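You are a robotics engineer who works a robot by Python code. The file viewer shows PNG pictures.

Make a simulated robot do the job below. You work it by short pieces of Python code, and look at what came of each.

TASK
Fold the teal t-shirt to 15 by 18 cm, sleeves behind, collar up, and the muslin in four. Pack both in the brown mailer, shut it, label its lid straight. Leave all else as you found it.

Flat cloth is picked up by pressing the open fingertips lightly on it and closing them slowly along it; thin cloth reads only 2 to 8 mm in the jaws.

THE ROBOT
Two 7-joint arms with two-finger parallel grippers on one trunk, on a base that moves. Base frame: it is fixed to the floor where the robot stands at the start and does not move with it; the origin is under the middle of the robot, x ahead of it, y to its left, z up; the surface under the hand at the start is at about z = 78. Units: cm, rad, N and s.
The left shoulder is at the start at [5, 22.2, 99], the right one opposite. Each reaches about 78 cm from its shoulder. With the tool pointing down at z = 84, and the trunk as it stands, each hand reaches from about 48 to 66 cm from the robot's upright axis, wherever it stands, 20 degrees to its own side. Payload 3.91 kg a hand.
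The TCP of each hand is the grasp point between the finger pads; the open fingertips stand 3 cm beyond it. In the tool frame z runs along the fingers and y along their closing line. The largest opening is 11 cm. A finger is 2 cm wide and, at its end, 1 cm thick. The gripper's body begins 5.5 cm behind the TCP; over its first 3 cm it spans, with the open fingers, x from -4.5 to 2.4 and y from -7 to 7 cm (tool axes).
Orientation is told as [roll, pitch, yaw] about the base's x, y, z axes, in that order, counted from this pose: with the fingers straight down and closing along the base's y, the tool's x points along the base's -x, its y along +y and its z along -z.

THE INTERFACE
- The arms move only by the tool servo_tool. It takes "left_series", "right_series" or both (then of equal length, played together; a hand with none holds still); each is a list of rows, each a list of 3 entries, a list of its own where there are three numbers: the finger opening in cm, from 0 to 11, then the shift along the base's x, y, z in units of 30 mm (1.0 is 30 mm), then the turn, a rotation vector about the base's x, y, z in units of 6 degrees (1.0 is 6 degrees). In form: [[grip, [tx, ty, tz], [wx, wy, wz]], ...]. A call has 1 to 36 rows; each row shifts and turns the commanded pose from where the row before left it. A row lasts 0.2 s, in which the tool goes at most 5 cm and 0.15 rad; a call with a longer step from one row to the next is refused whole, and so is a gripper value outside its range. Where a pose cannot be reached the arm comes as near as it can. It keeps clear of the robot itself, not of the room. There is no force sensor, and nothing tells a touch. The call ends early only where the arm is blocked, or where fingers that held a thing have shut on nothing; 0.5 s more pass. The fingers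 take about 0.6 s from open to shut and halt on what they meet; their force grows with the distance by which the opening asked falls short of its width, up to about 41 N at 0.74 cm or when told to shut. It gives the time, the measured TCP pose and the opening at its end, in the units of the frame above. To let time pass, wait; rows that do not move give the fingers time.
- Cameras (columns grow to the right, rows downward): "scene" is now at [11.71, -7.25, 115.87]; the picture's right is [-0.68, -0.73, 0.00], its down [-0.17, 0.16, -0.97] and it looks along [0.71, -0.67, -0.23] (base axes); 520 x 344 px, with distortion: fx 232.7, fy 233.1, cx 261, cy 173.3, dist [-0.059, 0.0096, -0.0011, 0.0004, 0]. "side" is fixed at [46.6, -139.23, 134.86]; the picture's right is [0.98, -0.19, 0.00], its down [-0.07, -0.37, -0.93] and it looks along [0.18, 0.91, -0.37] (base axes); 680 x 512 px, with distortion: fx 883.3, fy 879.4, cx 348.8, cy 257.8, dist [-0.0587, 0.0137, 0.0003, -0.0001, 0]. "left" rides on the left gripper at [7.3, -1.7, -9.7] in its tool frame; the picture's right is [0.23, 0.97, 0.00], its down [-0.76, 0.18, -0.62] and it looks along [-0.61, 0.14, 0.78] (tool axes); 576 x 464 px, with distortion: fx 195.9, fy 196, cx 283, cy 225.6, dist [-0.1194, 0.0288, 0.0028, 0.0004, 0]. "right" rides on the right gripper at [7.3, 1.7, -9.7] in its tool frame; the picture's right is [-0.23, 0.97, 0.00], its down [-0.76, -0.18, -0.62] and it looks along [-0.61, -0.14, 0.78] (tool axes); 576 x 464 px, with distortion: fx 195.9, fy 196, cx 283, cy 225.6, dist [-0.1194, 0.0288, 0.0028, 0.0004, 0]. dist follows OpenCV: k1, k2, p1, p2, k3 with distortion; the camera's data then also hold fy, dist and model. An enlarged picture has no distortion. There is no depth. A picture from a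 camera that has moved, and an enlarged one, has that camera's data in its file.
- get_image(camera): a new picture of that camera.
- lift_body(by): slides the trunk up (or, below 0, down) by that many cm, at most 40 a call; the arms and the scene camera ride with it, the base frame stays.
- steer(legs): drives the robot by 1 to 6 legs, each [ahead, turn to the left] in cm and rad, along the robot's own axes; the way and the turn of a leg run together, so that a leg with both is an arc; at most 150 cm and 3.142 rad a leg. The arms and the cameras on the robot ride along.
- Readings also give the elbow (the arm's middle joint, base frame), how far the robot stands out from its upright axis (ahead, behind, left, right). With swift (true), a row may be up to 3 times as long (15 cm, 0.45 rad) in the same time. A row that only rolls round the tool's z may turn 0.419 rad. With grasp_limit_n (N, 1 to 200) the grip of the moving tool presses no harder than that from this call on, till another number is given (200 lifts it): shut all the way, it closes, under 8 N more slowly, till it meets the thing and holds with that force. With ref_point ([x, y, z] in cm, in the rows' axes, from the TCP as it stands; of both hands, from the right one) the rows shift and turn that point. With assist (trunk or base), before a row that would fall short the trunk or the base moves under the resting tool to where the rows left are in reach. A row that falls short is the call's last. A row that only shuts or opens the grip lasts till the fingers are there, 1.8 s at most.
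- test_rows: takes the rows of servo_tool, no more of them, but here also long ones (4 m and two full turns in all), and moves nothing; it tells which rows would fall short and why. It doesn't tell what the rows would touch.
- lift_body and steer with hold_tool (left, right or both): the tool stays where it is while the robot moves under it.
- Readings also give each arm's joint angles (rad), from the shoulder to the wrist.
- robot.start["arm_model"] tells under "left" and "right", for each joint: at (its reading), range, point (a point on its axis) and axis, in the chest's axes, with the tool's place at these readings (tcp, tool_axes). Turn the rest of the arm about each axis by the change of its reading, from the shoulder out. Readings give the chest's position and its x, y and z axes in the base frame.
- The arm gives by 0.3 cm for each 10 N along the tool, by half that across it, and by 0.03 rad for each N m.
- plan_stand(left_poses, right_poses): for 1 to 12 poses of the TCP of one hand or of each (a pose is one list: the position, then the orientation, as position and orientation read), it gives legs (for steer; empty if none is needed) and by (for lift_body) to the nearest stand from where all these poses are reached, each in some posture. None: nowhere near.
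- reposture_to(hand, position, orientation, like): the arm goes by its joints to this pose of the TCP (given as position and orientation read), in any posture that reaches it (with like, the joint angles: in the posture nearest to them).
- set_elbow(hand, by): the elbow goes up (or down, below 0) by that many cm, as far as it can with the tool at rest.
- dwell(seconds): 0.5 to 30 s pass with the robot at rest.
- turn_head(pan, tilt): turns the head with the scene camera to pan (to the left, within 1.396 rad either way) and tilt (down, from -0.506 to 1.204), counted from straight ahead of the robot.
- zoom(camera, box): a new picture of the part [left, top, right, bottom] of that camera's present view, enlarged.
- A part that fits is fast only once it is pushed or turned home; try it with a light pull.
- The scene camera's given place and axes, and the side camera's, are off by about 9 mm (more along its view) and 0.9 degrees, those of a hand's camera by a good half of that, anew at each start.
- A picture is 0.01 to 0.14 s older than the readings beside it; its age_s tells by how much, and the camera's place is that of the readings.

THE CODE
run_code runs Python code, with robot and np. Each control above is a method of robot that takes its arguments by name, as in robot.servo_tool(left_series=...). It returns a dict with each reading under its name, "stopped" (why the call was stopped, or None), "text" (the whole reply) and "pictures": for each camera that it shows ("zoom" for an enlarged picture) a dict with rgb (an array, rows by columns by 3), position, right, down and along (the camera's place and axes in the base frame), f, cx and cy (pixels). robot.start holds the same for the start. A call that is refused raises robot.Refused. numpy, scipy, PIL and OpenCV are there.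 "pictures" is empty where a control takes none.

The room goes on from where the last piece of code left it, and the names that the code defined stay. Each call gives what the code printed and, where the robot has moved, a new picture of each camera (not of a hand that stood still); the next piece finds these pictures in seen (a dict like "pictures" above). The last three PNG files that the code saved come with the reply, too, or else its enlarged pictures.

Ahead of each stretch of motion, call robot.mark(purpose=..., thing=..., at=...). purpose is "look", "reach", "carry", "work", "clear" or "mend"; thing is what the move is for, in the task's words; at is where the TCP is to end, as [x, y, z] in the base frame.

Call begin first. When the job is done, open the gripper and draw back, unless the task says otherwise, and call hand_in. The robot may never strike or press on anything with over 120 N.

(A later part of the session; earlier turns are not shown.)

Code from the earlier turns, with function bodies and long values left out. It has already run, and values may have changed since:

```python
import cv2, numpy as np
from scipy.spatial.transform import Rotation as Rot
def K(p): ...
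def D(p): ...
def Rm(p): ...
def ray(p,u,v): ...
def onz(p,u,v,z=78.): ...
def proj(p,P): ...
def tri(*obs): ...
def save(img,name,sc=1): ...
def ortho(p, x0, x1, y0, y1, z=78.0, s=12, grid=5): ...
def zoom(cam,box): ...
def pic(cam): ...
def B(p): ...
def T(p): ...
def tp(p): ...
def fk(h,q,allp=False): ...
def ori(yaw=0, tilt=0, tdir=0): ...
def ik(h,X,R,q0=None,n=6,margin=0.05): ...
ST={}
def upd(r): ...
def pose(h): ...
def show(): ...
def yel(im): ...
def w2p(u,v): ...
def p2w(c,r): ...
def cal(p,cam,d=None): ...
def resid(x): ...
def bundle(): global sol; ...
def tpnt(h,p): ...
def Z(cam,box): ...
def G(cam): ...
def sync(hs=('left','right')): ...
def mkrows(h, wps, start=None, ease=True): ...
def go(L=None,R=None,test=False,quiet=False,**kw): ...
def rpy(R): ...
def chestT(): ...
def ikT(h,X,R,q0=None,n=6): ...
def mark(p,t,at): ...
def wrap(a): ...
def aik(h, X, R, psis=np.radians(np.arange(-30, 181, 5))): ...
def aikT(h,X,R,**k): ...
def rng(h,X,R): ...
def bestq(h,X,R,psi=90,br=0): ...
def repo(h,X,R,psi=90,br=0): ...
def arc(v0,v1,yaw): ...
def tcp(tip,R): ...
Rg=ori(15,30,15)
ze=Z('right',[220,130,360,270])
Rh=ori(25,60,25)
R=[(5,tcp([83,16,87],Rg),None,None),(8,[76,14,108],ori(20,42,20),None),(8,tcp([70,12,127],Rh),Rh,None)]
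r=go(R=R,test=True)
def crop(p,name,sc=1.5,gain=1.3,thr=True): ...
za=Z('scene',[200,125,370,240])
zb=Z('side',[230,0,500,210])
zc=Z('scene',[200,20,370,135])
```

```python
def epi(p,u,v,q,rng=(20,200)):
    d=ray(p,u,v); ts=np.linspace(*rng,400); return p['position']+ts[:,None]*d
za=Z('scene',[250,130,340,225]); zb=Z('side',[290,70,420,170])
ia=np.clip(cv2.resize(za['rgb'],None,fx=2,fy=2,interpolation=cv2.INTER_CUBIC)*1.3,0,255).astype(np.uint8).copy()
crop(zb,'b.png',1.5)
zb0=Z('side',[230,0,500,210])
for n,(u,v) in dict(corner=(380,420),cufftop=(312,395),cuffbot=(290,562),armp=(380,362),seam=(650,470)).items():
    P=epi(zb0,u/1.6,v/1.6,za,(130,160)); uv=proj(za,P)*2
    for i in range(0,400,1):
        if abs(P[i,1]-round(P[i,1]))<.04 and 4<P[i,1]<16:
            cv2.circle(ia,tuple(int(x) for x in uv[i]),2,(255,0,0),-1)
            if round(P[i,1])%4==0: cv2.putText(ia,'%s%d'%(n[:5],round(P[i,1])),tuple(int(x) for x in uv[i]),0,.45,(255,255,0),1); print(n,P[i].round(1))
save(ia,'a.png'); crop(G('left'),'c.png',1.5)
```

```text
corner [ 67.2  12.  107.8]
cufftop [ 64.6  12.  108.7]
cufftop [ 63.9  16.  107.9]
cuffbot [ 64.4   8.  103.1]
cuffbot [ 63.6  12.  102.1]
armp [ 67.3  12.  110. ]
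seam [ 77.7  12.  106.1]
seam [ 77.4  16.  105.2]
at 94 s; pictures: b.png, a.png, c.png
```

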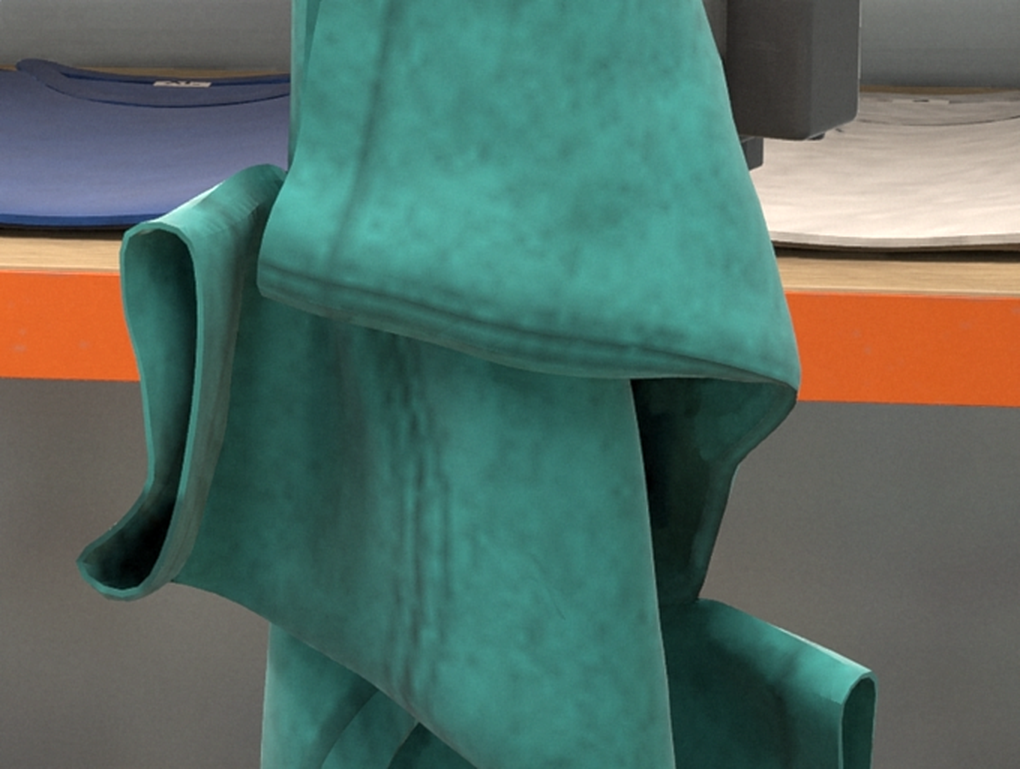

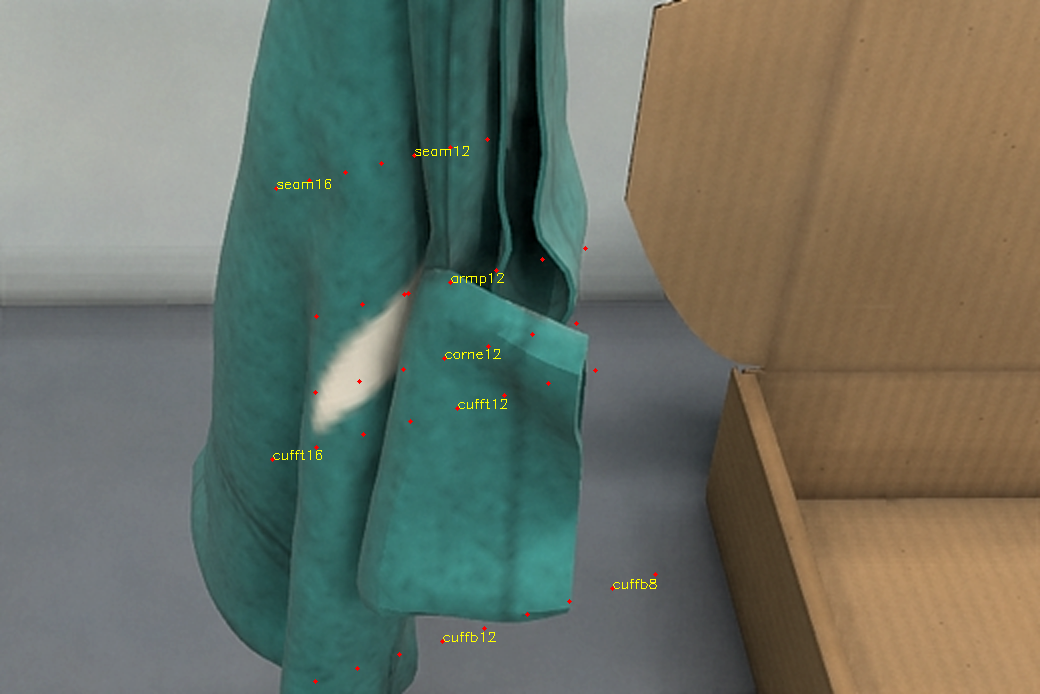

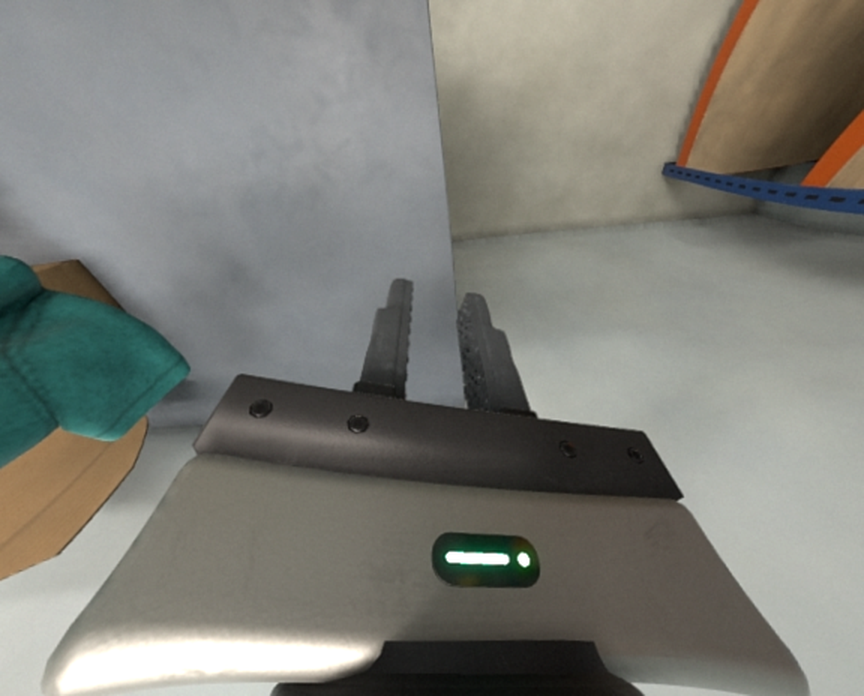

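```python
for tip in([68,14,116],[64,12,116],[66,12,120]):
  for yaw,tilt,td in((-50,25,130),(-50,30,90),(-50,35,60),(-35,30,90),(-35,0,0),(-35,30,40)):
    Rr=ori(yaw,tilt,td); print(tip,yaw,tilt,td,rng('right',tcp(tip,Rr),Rr),Rr[:,1].round(2))
for hd in(-75,-60):
  for tl in(45,60):
    Rl=ori(hd,tl,hd); print('L',hd,tl,rng('left',tcp([65,14,97.5],Rl),Rl))
```

```text
[68, 14, 116] -50 25 130 [(55, 125, 15), (55, 145, 19)] [ 0.77  0.64 -0.  ]
[68, 14, 116] -50 30 90 [(35, 130, 20), (35, 140, 22)] [0.77 0.56 0.32]
[68, 14, 116] -50 35 60 [(30, 140, 23), (30, 140, 23)] [0.68 0.5  0.54]
[68, 14, 116] -35 30 90 [(35, 130, 20), (35, 140, 22)] [0.57 0.71 0.41]
[68, 14, 116] -35 0 0 [(70, 150, 17), (70, 155, 18)] [0.57 0.82 0.  ]
[68, 14, 116] -35 30 40 [(45, 150, 22), (45, 150, 22)] [0.47 0.74 0.48]
[64, 12, 116] -50 25 130 [(55, 125, 15), (55, 145, 19)] [ 0.77  0.64 -0.  ]
[64, 12, 116] -50 30 90 [(40, 130, 19), (40, 140, 21)] [0.77 0.56 0.32]
[64, 12, 116] -50 35 60 [(35, 135, 21), (35, 135, 21)] [0.68 0.5  0.54]
[64, 12, 116] -35 30 90 [(40, 130, 19), (40, 140, 21)] [0.57 0.71 0.41]
[64, 12, 116] -35 0 0 [(70, 150, 17), (70, 155, 18)] [0.57 0.82 0.  ]
[64, 12, 116] -35 30 40 [(45, 145, 21), (45, 145, 21)] [0.47 0.74 0.48]
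[66, 12, 120] -50 25 130 [(60, 125, 14), (60, 145, 18)] [ 0.77  0.64 -0.  ]
[66, 12, 120] -50 30 90 [(40, 125, 18), (40, 140, 21)] [0.77 0.56 0.32]
[66, 12, 120] -50 35 60 [(35, 135, 21), (35, 135, 21)] [0.68 0.5  0.54]
[66, 12, 120] -35 30 90 [(40, 125, 18), (40, 140, 21)] [0.57 0.71 0.41]
[66, 12, 120] -35 0 0 [(75, 145, 15), (75, 150, 16)] [0.57 0.82 0.  ]
[66, 12, 120] -35 30 40 [(45, 145, 21), (45, 145, 21)] [0.47 0.74 0.48]
L -75 45 [(-10, 140, 31), (-10, 140, 20)]
L -75 60 [(-15, 135, 31), (-15, 135, 27)]
L -60 45 [(-10, 145, 32), (-5, 135, 23)]
L -60 60 [(-15, 135, 31), (-15, 135, 20)]
at 94 s; pictures: none, as the robot has not moved
```

```python
Rr=ori(-45,8,135); Rl=ori(-65,48,-65)
mark('reach','teal t-shirt',[66,15,99])
R=[(16,tcp([68,12,116],Rr),Rr,None)]
L=[(16,tcp([61,26,105],Rl),Rl,3.0)]
r=go(L=L,R=R,test=True)
if 'short' not in r['text']:
    go(L=L,R=R); upd(robot.dwell(seconds=1.5))
    za=Z('scene',[200,100,350,290]); crop(za,'a.png',1.8); zb=Z('side',[260,40,460,270]); crop(zb,'b.png',1.5); zl=Z('left',[130,0,430,280]); crop(zl,'c.png',1.7)
```

```text
rows 16 max step 1.23 0.103
every row is in reach
left err [-0.01  0.08  0.06] ang 0.006
right err [-0.15 -0.15  0.02] ang 0.002
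left [ 60.05  28.1  107.07] z [ 0.32  -0.672 -0.668] y [0.905 0.426 0.005] open 2.93 q [ 0.92  1.23 -0.95  2.41  1.46 -0.88 -0.04] elb [ 39.  65. 116.]
right [ 68.15  11.55 118.99] z [-0.097  0.097 -0.99 ] y [0.708 0.706 0.   ] open 0.31 q [ 1.85  0.36 -1.43  1.47  1.94 -1.78  1.99] elb [ 57. -15. 130.]
base [24.8 15.7] 0.4 chest [ 24.8  15.5 121.8] t 97.7 stopped None
at 100 s; pictures: scene, right, left, side, a.png, b.png, c.png
```

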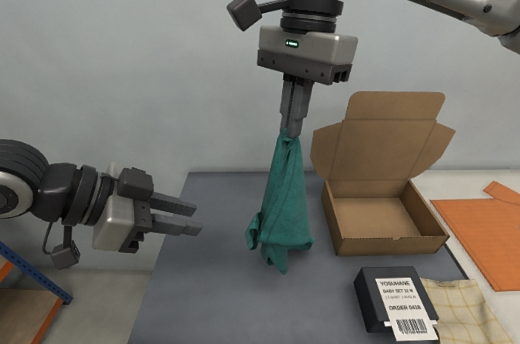

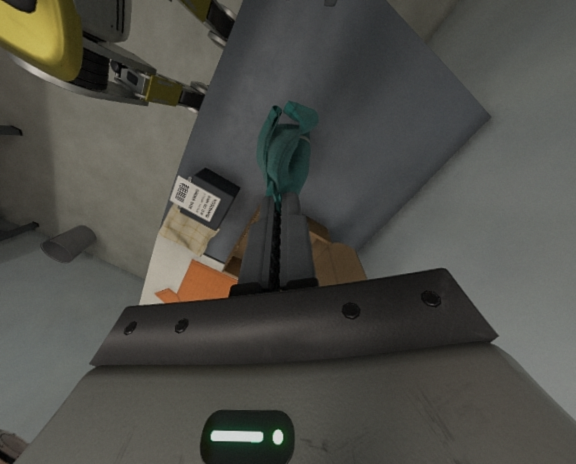

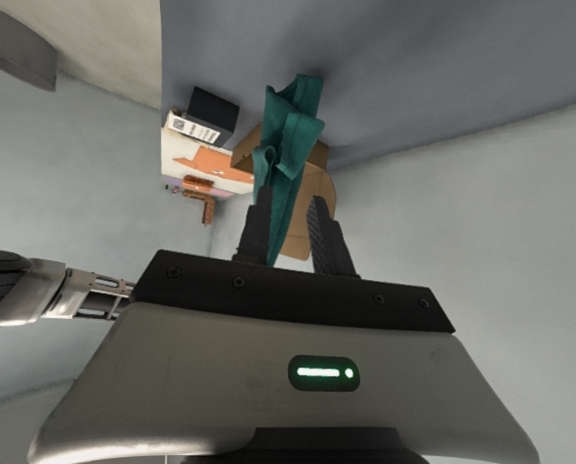

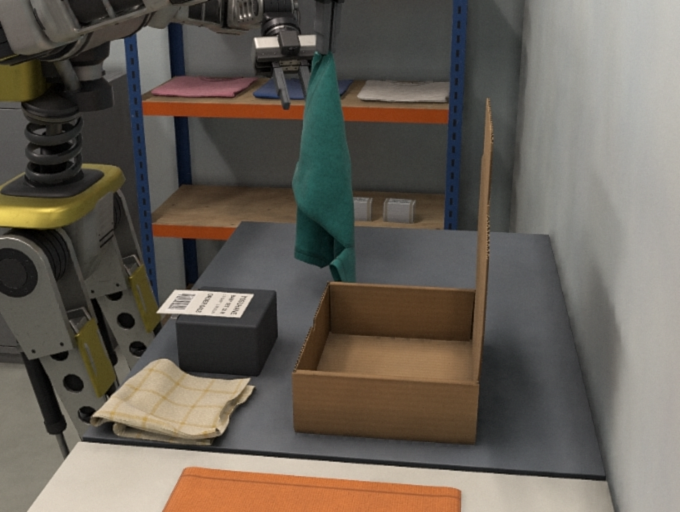

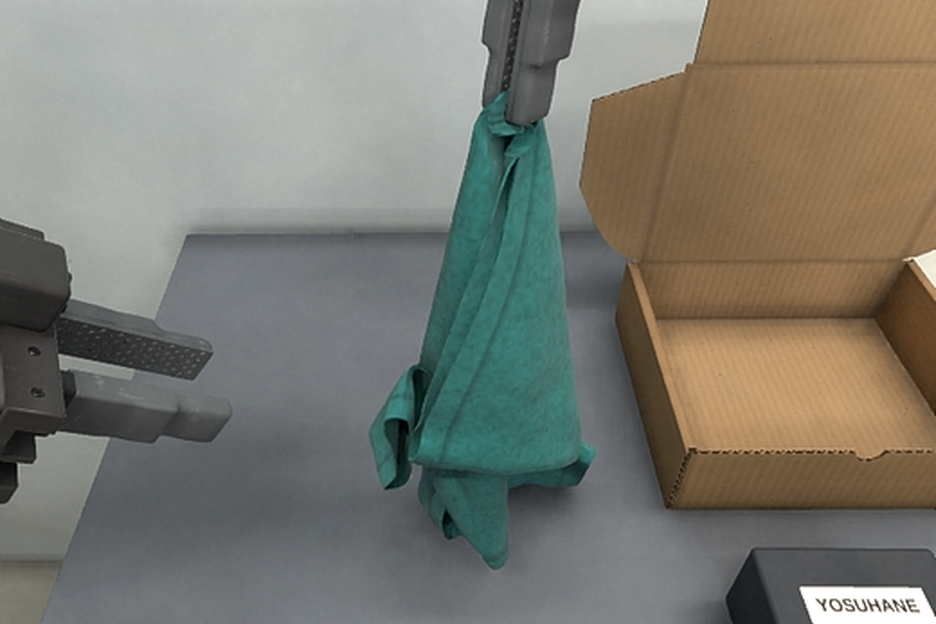

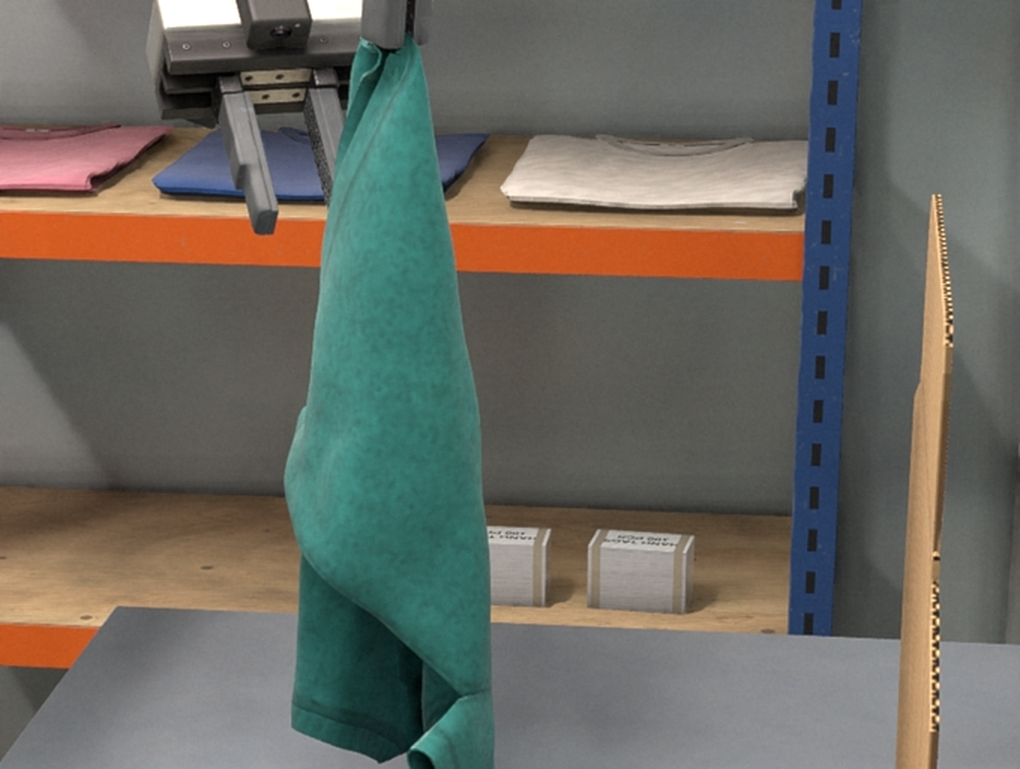

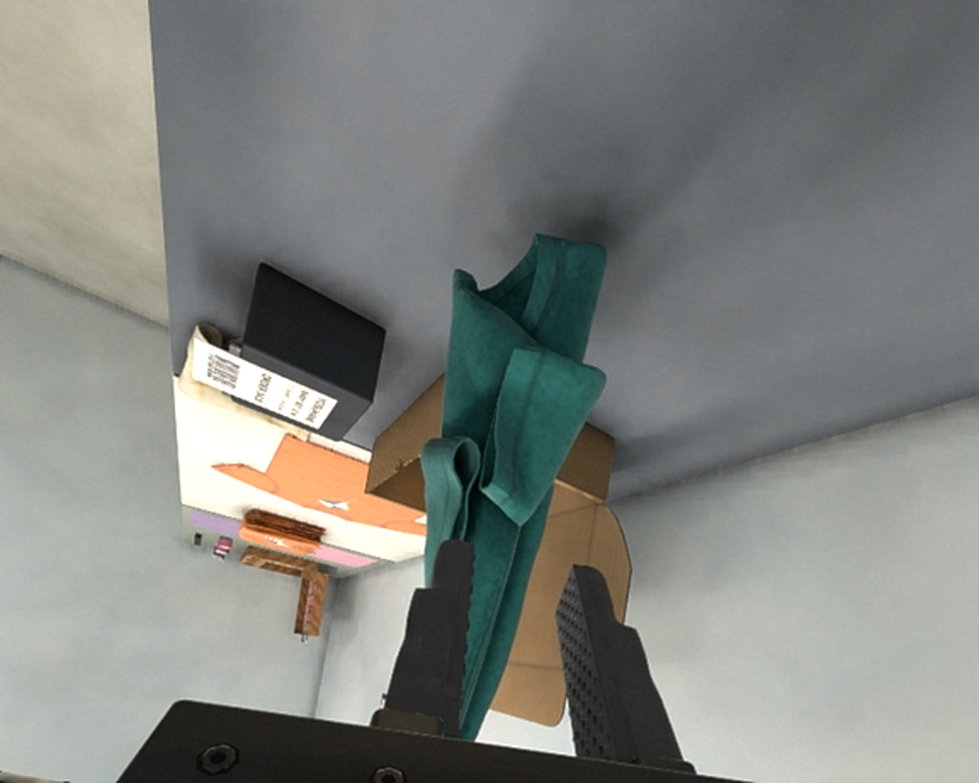

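```python
za=Z('scene',[232,200,322,260]); crop(za,'a.png',2,1.4)
zl=Z('left',[235,115,335,195]); crop(zl,'c.png',1.7,1.7)
zr=Z('right',[240,90,340,200]); crop(zr,'b.png',1.7,1.7)
```

```text
at 100 s; pictures: a.png, c.png, b.png
```

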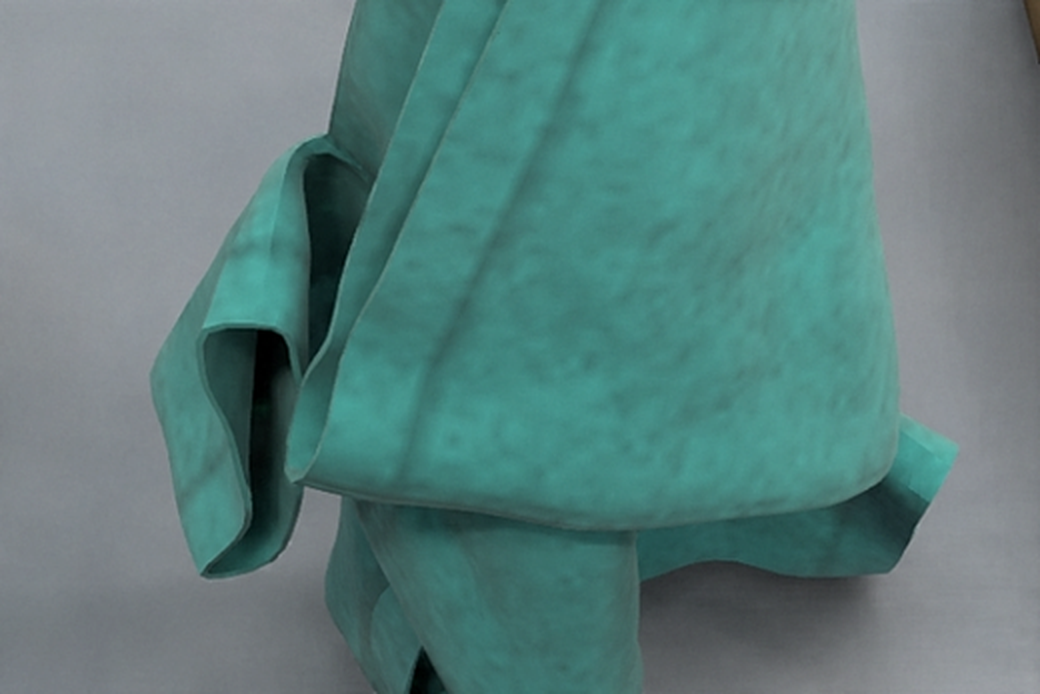

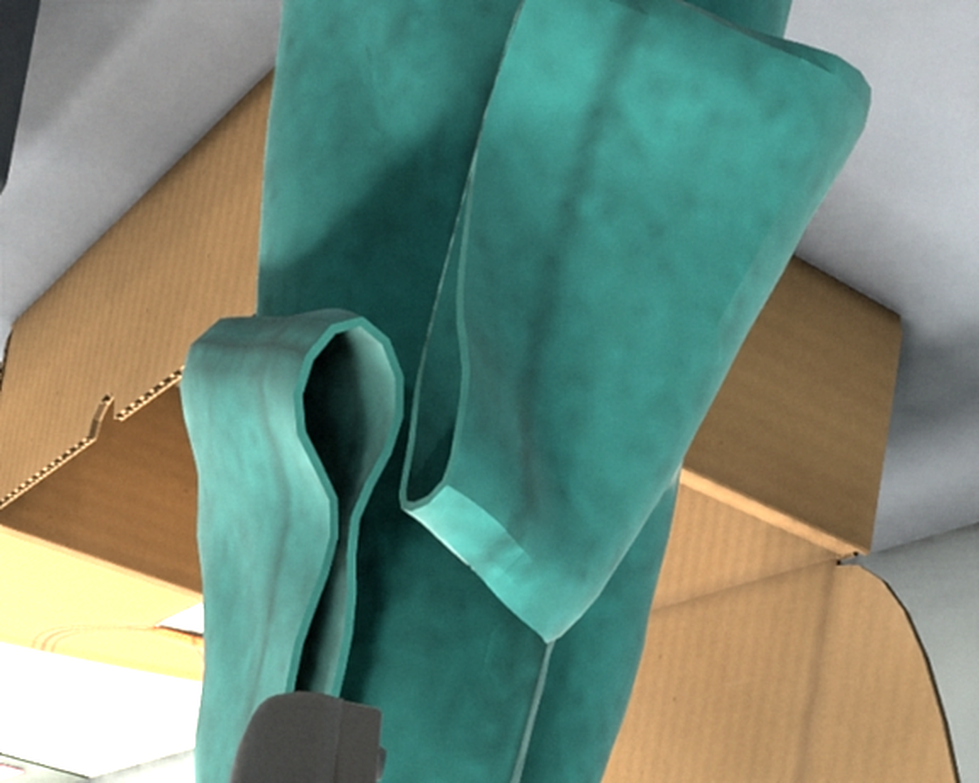

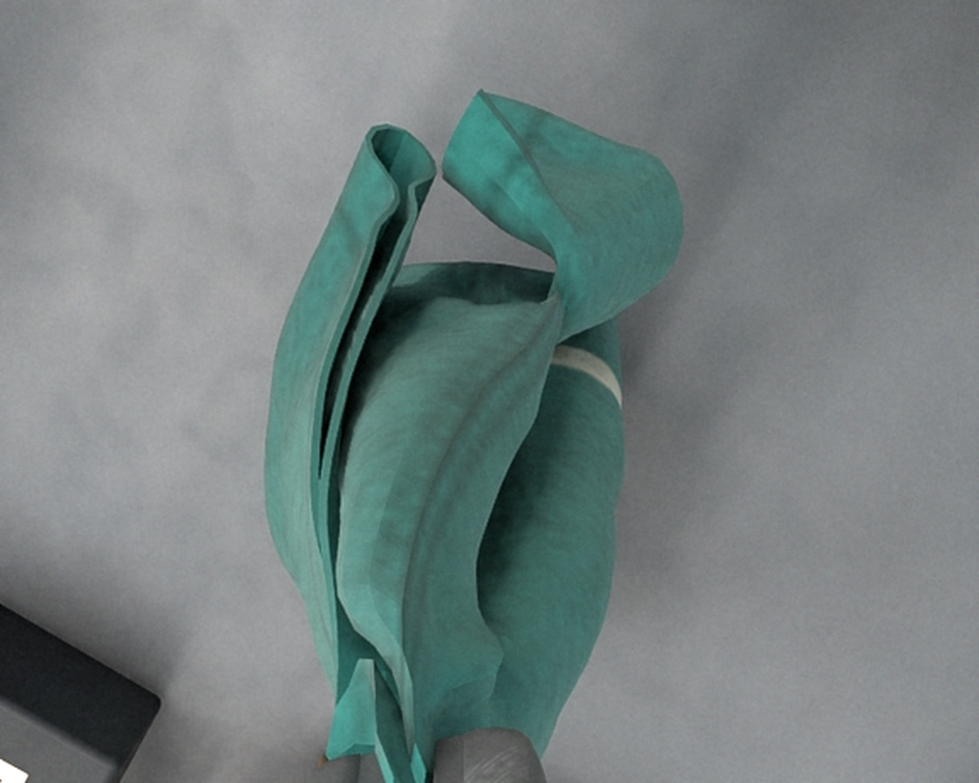

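```python
print('corner',tri((za,297/2,482/2),(zl,355/1.7,318/1.7)))
print('waist outer',tri((za,345/2,345/2),(zl,333/1.7,510/1.7),(zr,397/1.7,200/1.7)))
print('cufftop a',tri((za,275/2,328/2),(zl,405/1.7,503/1.7)),'b',tri((za,205/2,333/2),(zl,445/1.7,485/1.7)))
print('armpit',tri((za,325/2,137/2),(zl,552/1.7,640/1.7),(zr,553/1.7,298/1.7)))
print('stitch/seam',tri((za,398/2,497/2),(zl,300/1.7,313/1.7)))
print('seam far',tri((za,600/2,527/2),(zl,215/1.7,322/1.7)))
print('cuffbot',tri((za,205/2,575/2),(zr,482/1.7,92/1.7)))
```

```text
corner (array([62.75, 16.73, 96.35]), [0.25, 0.25])
waist outer (array([63.5 , 15.91, 98.75]), [0.11, 0.07, 0.05])
cufftop a (array([63.9 , 17.07, 98.73]), [0.16, 0.16]) b (array([63.82, 18.19, 98.75]), [0.19, 0.19])
armpit (array([67.19, 16.25, 99.51]), [0.16, 0.17, 0.06])
stitch/seam (array([62.72, 15.08, 95.81]), [0.17, 0.17])
seam far (array([62.77, 11.72, 94.83]), [0.15, 0.15])
cuffbot (array([63.74, 18.55, 91.45]), [0.11, 0.11])
at 100 s; pictures: none, as the robot has not moved
```

```python
def frame(z,y):
    z=np.array(z,float); z/=np.linalg.norm(z); y=np.array(y,float); y-=z*(y@z); y/=np.linalg.norm(y); return np.c_[np.cross(y,z),y,z]
Rl=frame([-0.1,-0.74,-0.67],[0.98,0,-0.15]); print(Rl.round(2))
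tipL=np.array([63.75,14.0,98.0])
L=[(7,tcp(tipL-4.2*Rl[:,2],Rl),Rl,2.6)]
r=go(L=L,test=True)
if 'short' not in r['text']:
    go(L=L)
    zl=Z('left',[215,110,365,250]); crop(zl,'c.png',1.6,1.7); zr=Z('right',[230,60,350,200]); crop(zr,'b.png',1.6,1.7); za=Z('scene',[200,170,320,260]); crop(za,'a.png',1.7,1.4)
```

```text
[[-0.11  0.99 -0.1 ]
 [ 0.68  0.   -0.74]
 [-0.73 -0.15 -0.67]]
rows 7 max step 1.52 0.066
every row is in reach
left err [0.06 0.08 0.06] ang 0.004
left [ 64.53  19.39 102.87] z [-0.098 -0.738 -0.667] y [ 0.989  0.001 -0.146] open 2.63 q [ 1.    0.72 -1.06  1.89  1.75 -1.15 -0.56] elb [ 50.  56. 110.]
right [ 68.15  11.55 119.02] z [-0.094  0.097 -0.991] y [0.708 0.707 0.002] open 0.31 q [ 1.85  0.36 -1.43  1.47  1.94 -1.78  1.98] elb [ 57. -15. 130.]
base [24.8 15.7] 0.4 chest [ 24.8  15.5 121.8] t 101.4 stopped None
at 101 s; pictures: scene, left, side, c.png, b.png, a.png
```

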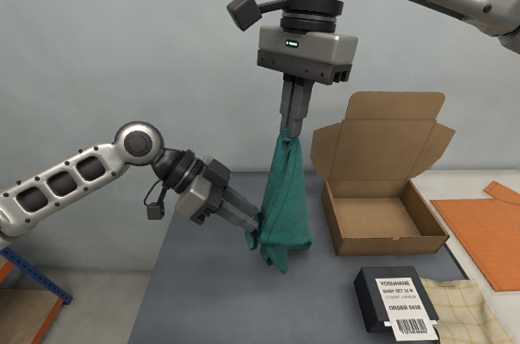

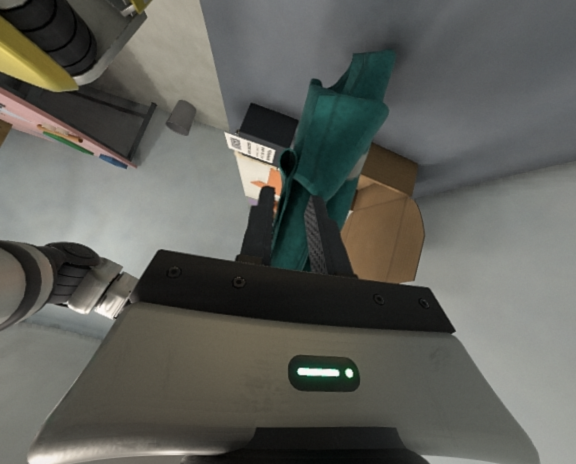

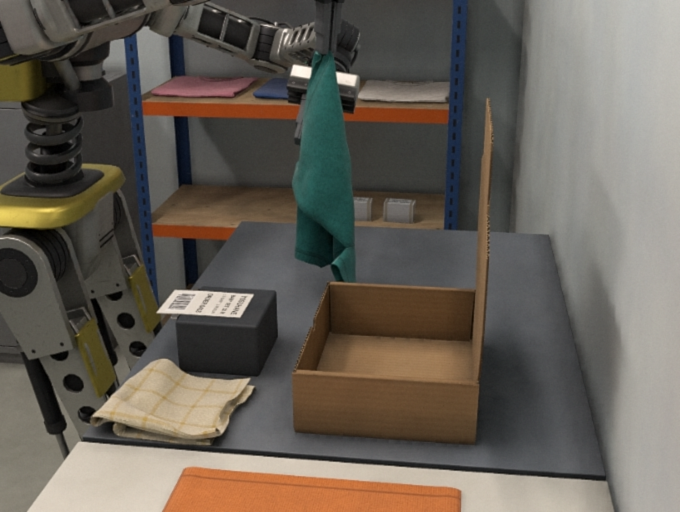

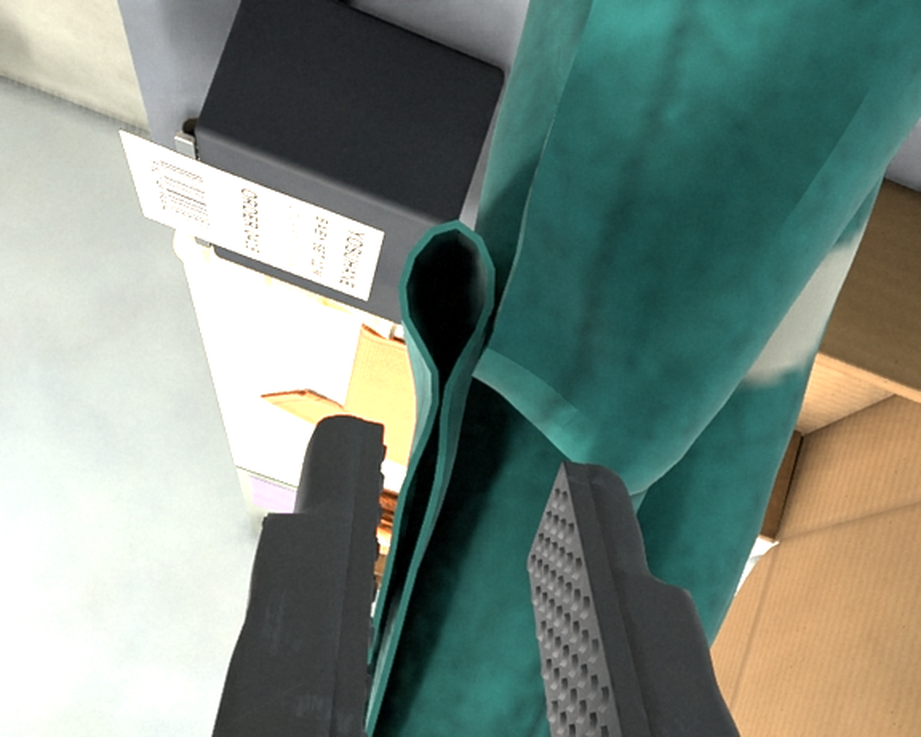

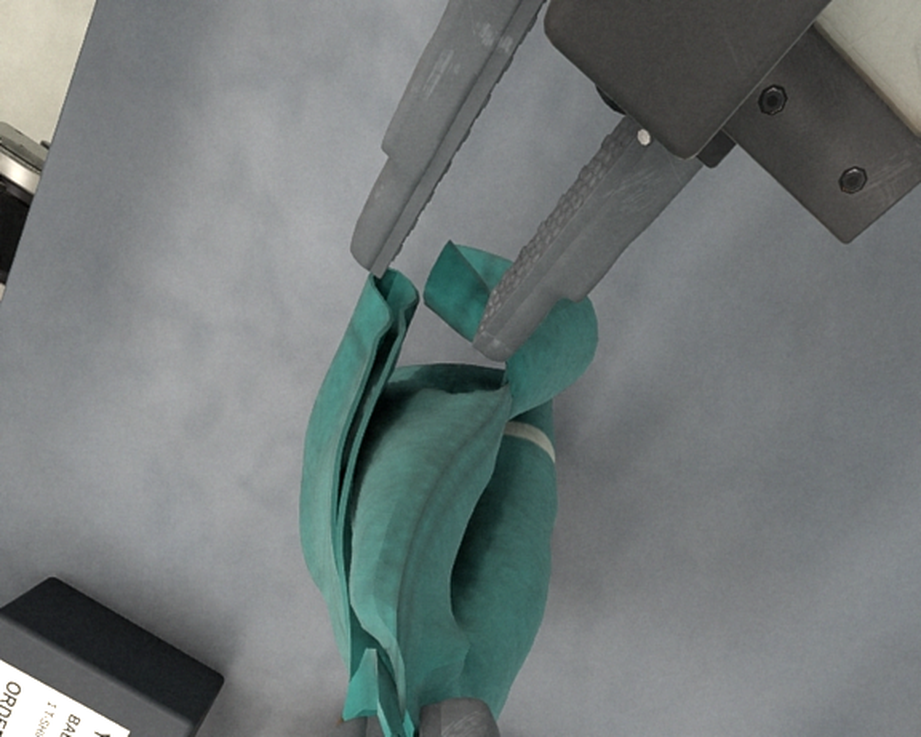

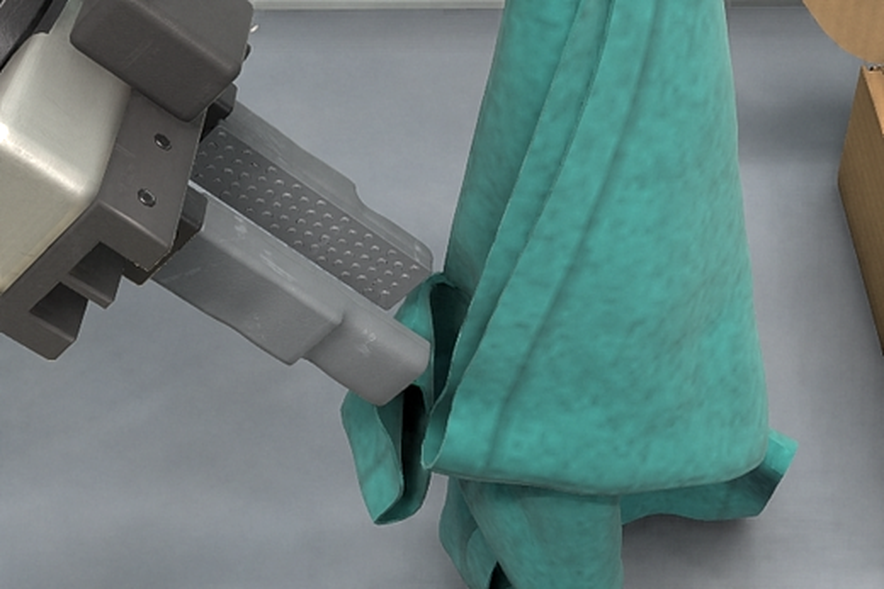

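```python
tipL=np.array([63.3,14.0,97.7])
go(L=[(2,tcp(tipL-3.3*Rl[:,2],Rl),None,None),(5,tcp(tipL,Rl),None,None)],quiet=True)
zl=Z('left',[215,110,365,250]); crop(zl,'a.png',1.3,1.7)
go(L=[(1,None,None,0)])
zl=Z('left',[215,110,365,250]); crop(zl,'c.png',1.3,1.7); zr=Z('right',[230,60,350,200]); crop(zr,'b.png',1.3,1.7)
```

```text
left err [0.03 0.11 0.08] ang 0.005
left [63.63 16.32 99.78] z [-0.096 -0.737 -0.669] y [ 0.989  0.003 -0.145] open 0.25 q [ 0.95  0.65 -1.12  1.88  1.64 -1.08 -0.52] elb [ 50.  54. 108.]
right [ 68.15  11.53 119.01] z [-0.094  0.097 -0.991] y [0.708 0.707 0.002] open 0.31 q [ 1.85  0.36 -1.43  1.47  1.94 -1.78  1.98] elb [ 57. -15. 130.]
base [24.8 15.7] 0.4 chest [ 24.8  15.5 121.8] t 104.4 stopped None
at 105 s; pictures: scene, left, side, a.png, c.png, b.png
```

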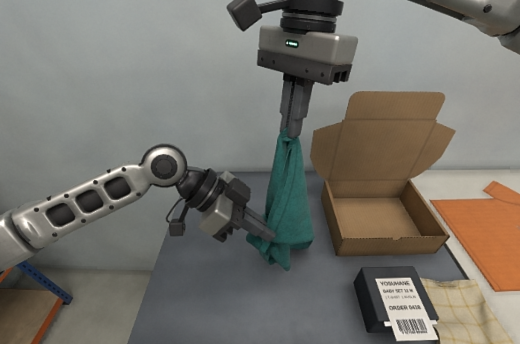

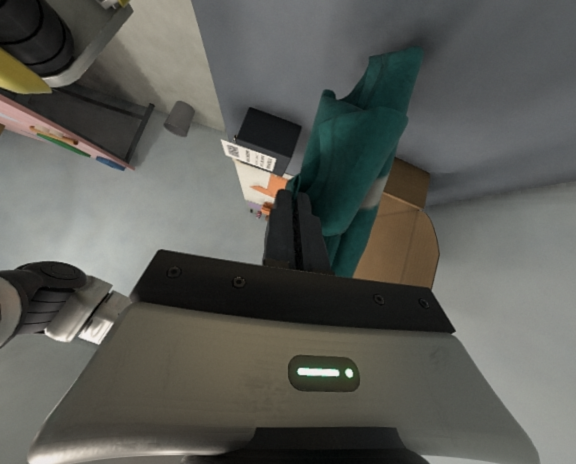

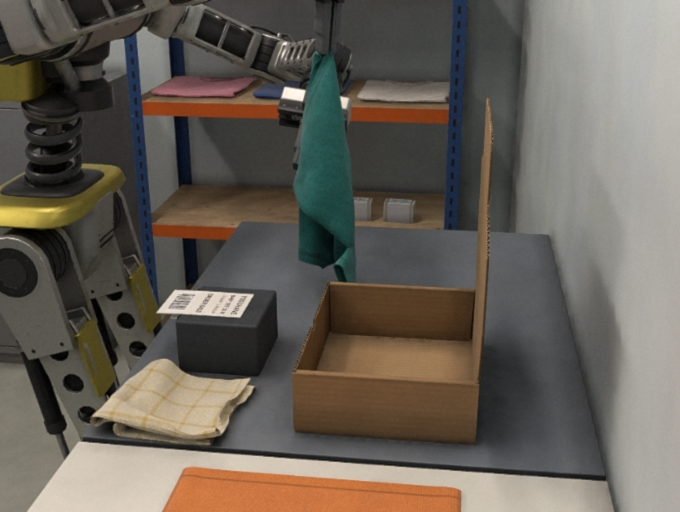

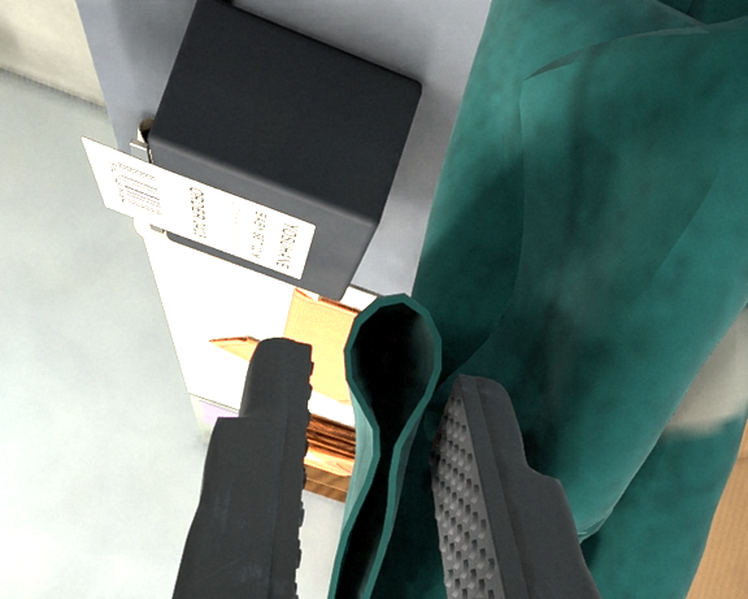

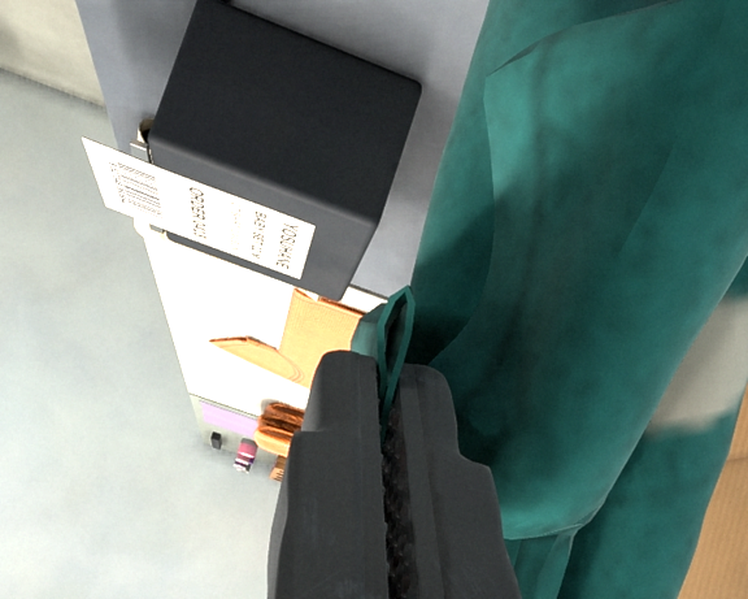

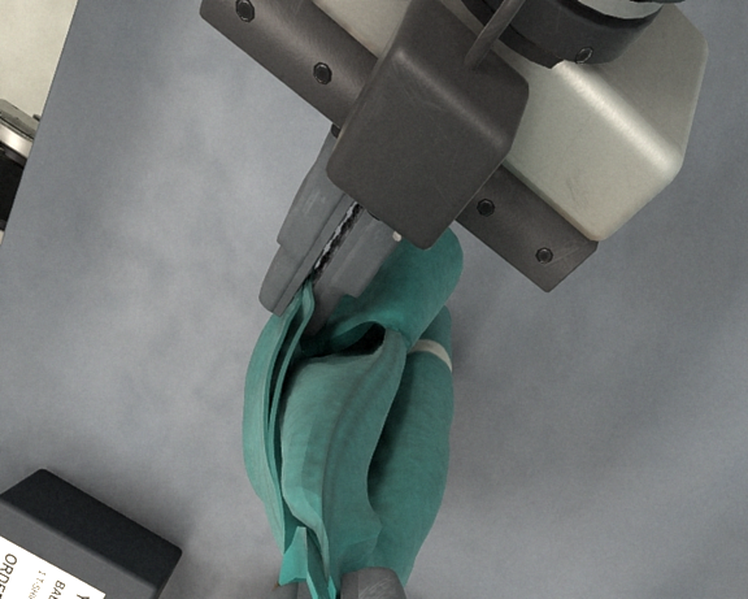

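```python
mark('work','teal t-shirt',[66,26,121])
Rl2=ori(-90,18,-90); Rr2=ori(-60,15,90)
L=[(5,tcp([62.5,20,103],Rl),ori(-90,40,-90),None),(9,tcp([66,26,117],Rl2),Rl2,None)]
R=[(14,tcp([66,8.0,116],Rr2),Rr2,None)]
r=go(L=L,R=R,test=True)
if 'short' not in r['text']:
    go(L=L,R=R); upd(robot.dwell(seconds=1.0))
    za=Z('scene',[150,90,370,290]); crop(za,'a.png',2); zb=Z('side',[260,20,460,270]); crop(zb,'b.png',1.3)
```

```text
rows 14 max step 2.1 0.043
every row is in reach
left err [0.04 0.06 0.03] ang 0.002
right err [-0.17 -0.08 -0.05] ang 0.002
left [ 66.04  26.98 119.88] z [ 0.002 -0.309 -0.951] y [1.    0.001 0.002] open 0.25 q [ 1.6   0.66 -1.05  1.78  1.84 -1.8  -0.37] elb [ 54.  55. 124.]
right [ 65.83   7.14 118.85] z [-0.002  0.259 -0.966] y [0.866 0.483 0.127] open 0.31 q [ 1.82  0.64 -1.37  1.77  1.94 -1.62  2.26] elb [ 54. -23. 128.]
base [24.8 15.7] 0.4 chest [ 24.8  15.5 121.8] t 108.7 stopped None
at 111 s; pictures: scene, right, left, side, a.png, b.png
```

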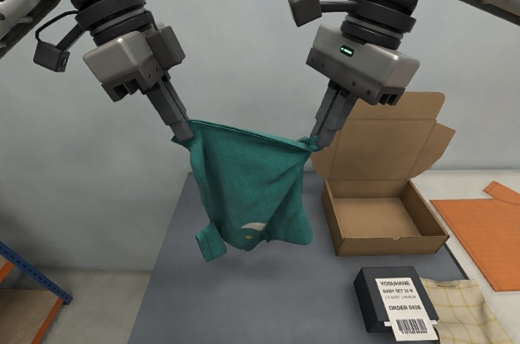

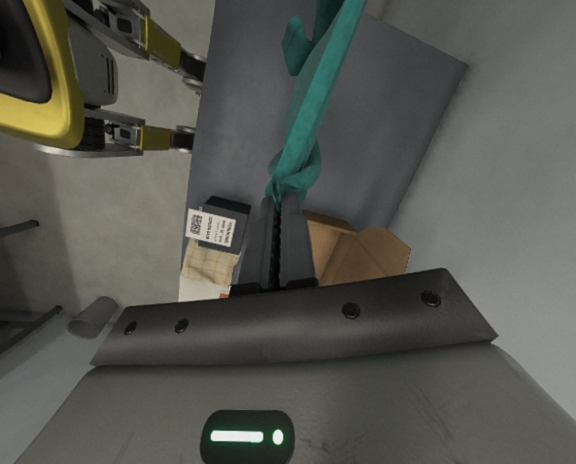

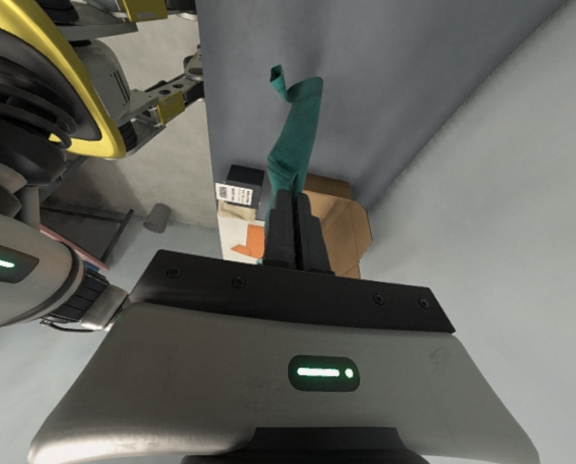

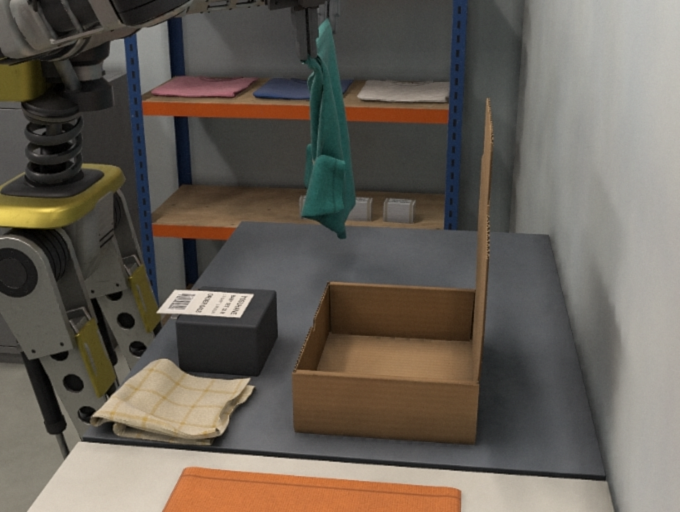

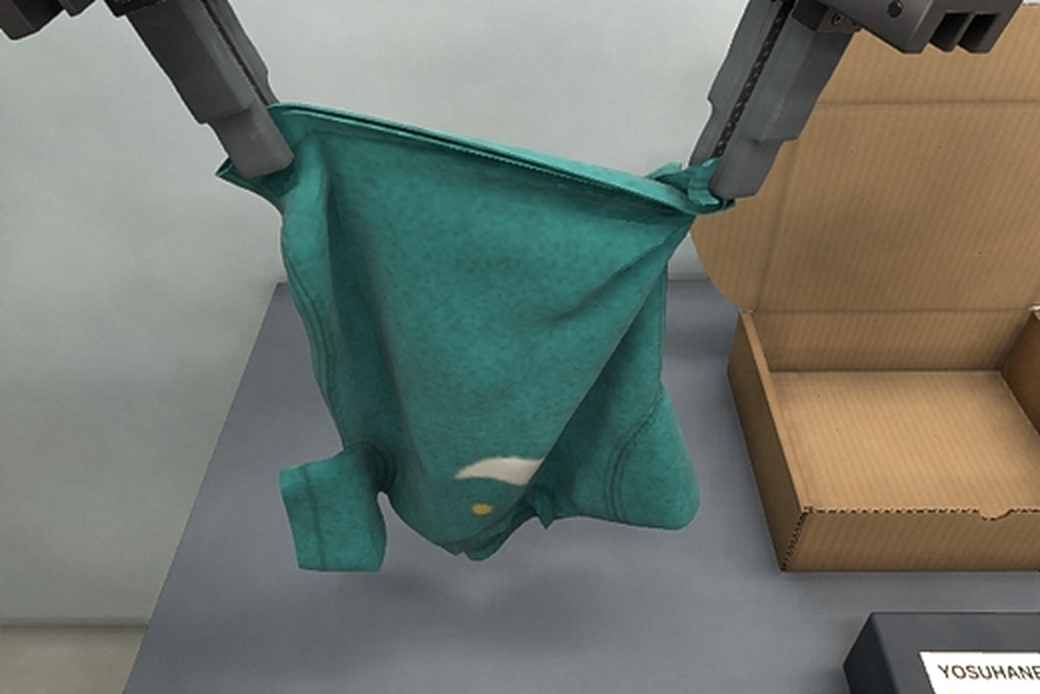

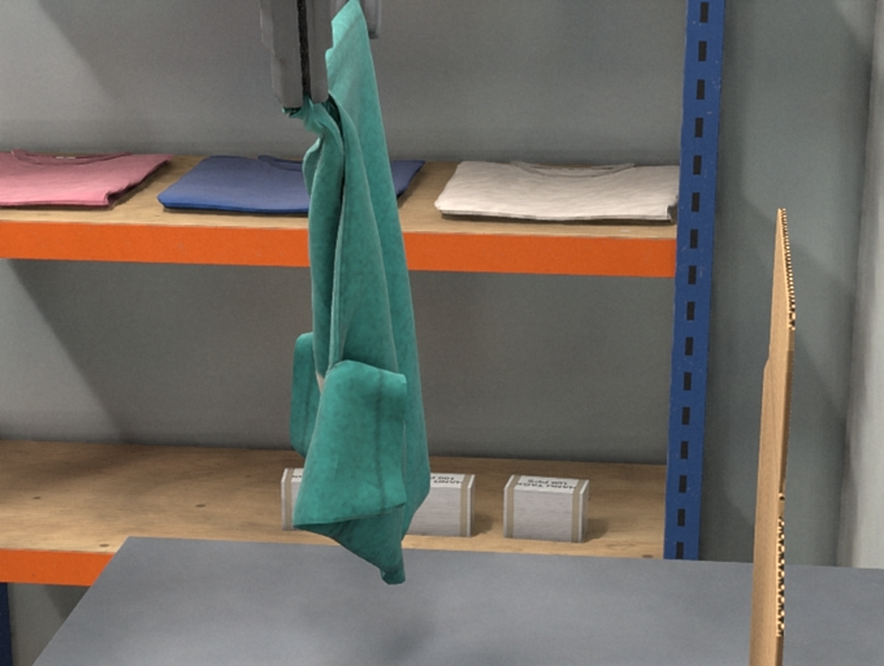

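```python
def lay(v,Rb,dz=0):
    def Rt(t): return Rot.from_rotvec([0,-np.radians(t),0]).as_matrix()@Rb
    W=[(7,[82,v,116+dz],25),(3,[85,v,113+dz],28),(4,[81,v,108.5+dz],28),(5,[72,v,101.5+dz],25),(5,[63,v,93.5+dz*.5],20),(5,[55,v,86],15),(4,[50,v,80.5],12)]
    return [(n,tcp(p,Rt(t)),Rt(t),None) for n,p,t in W]
L=lay(29,ori(-90,14,-90),0.3); R=lay(11.2,ori(-62,14,90))
r=go(L=L,R=R,test=True)
```

```text
rows 33 max step 2.91 0.063
every row is in reach
at 113 s; pictures: scene, side
```

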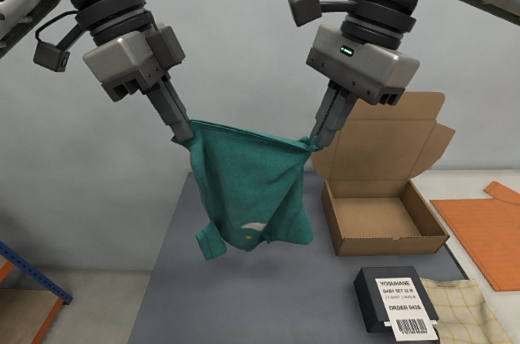

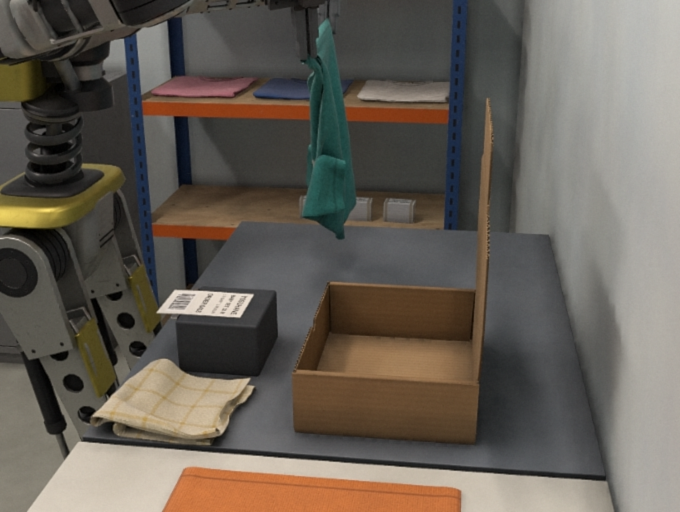

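```python
mark('carry','teal t-shirt',[50,29,83])
go(L=L,R=R); upd(robot.turn_head(pan=0.0,tilt=0.95))
za=Z('scene',[130,100,380,290]); crop(za,'a.png',2); zb=Z('side',[170,170,460,330]); crop(zb,'b.png',1.5)
```

```text
left err [-0.    0.03  0.01] ang 0.01
right err [-0.18 -0.09 -0.04] ang 0.003
left [49.39 29.75 83.36] z [ 0.211 -0.237 -0.948] y [0.976 0.001 0.217] open 0.25 q [ 0.68  1.   -1.6   2.36  0.47 -1.13 -0.09] elb [ 41.  62. 108.]
right [49.22 10.39 83.31] z [ 0.204  0.244 -0.948] y [0.84  0.454 0.297] open 0.31 q [ 0.7   0.65 -1.63  2.26  0.44 -1.34  2.72] elb [ 46. -23. 103.]
base [24.8 15.7] 0.4 chest [ 24.8  15.5 121.9] t 120.5 stopped None
at 122 s; pictures: scene, right, left, side, a.png, b.png
```

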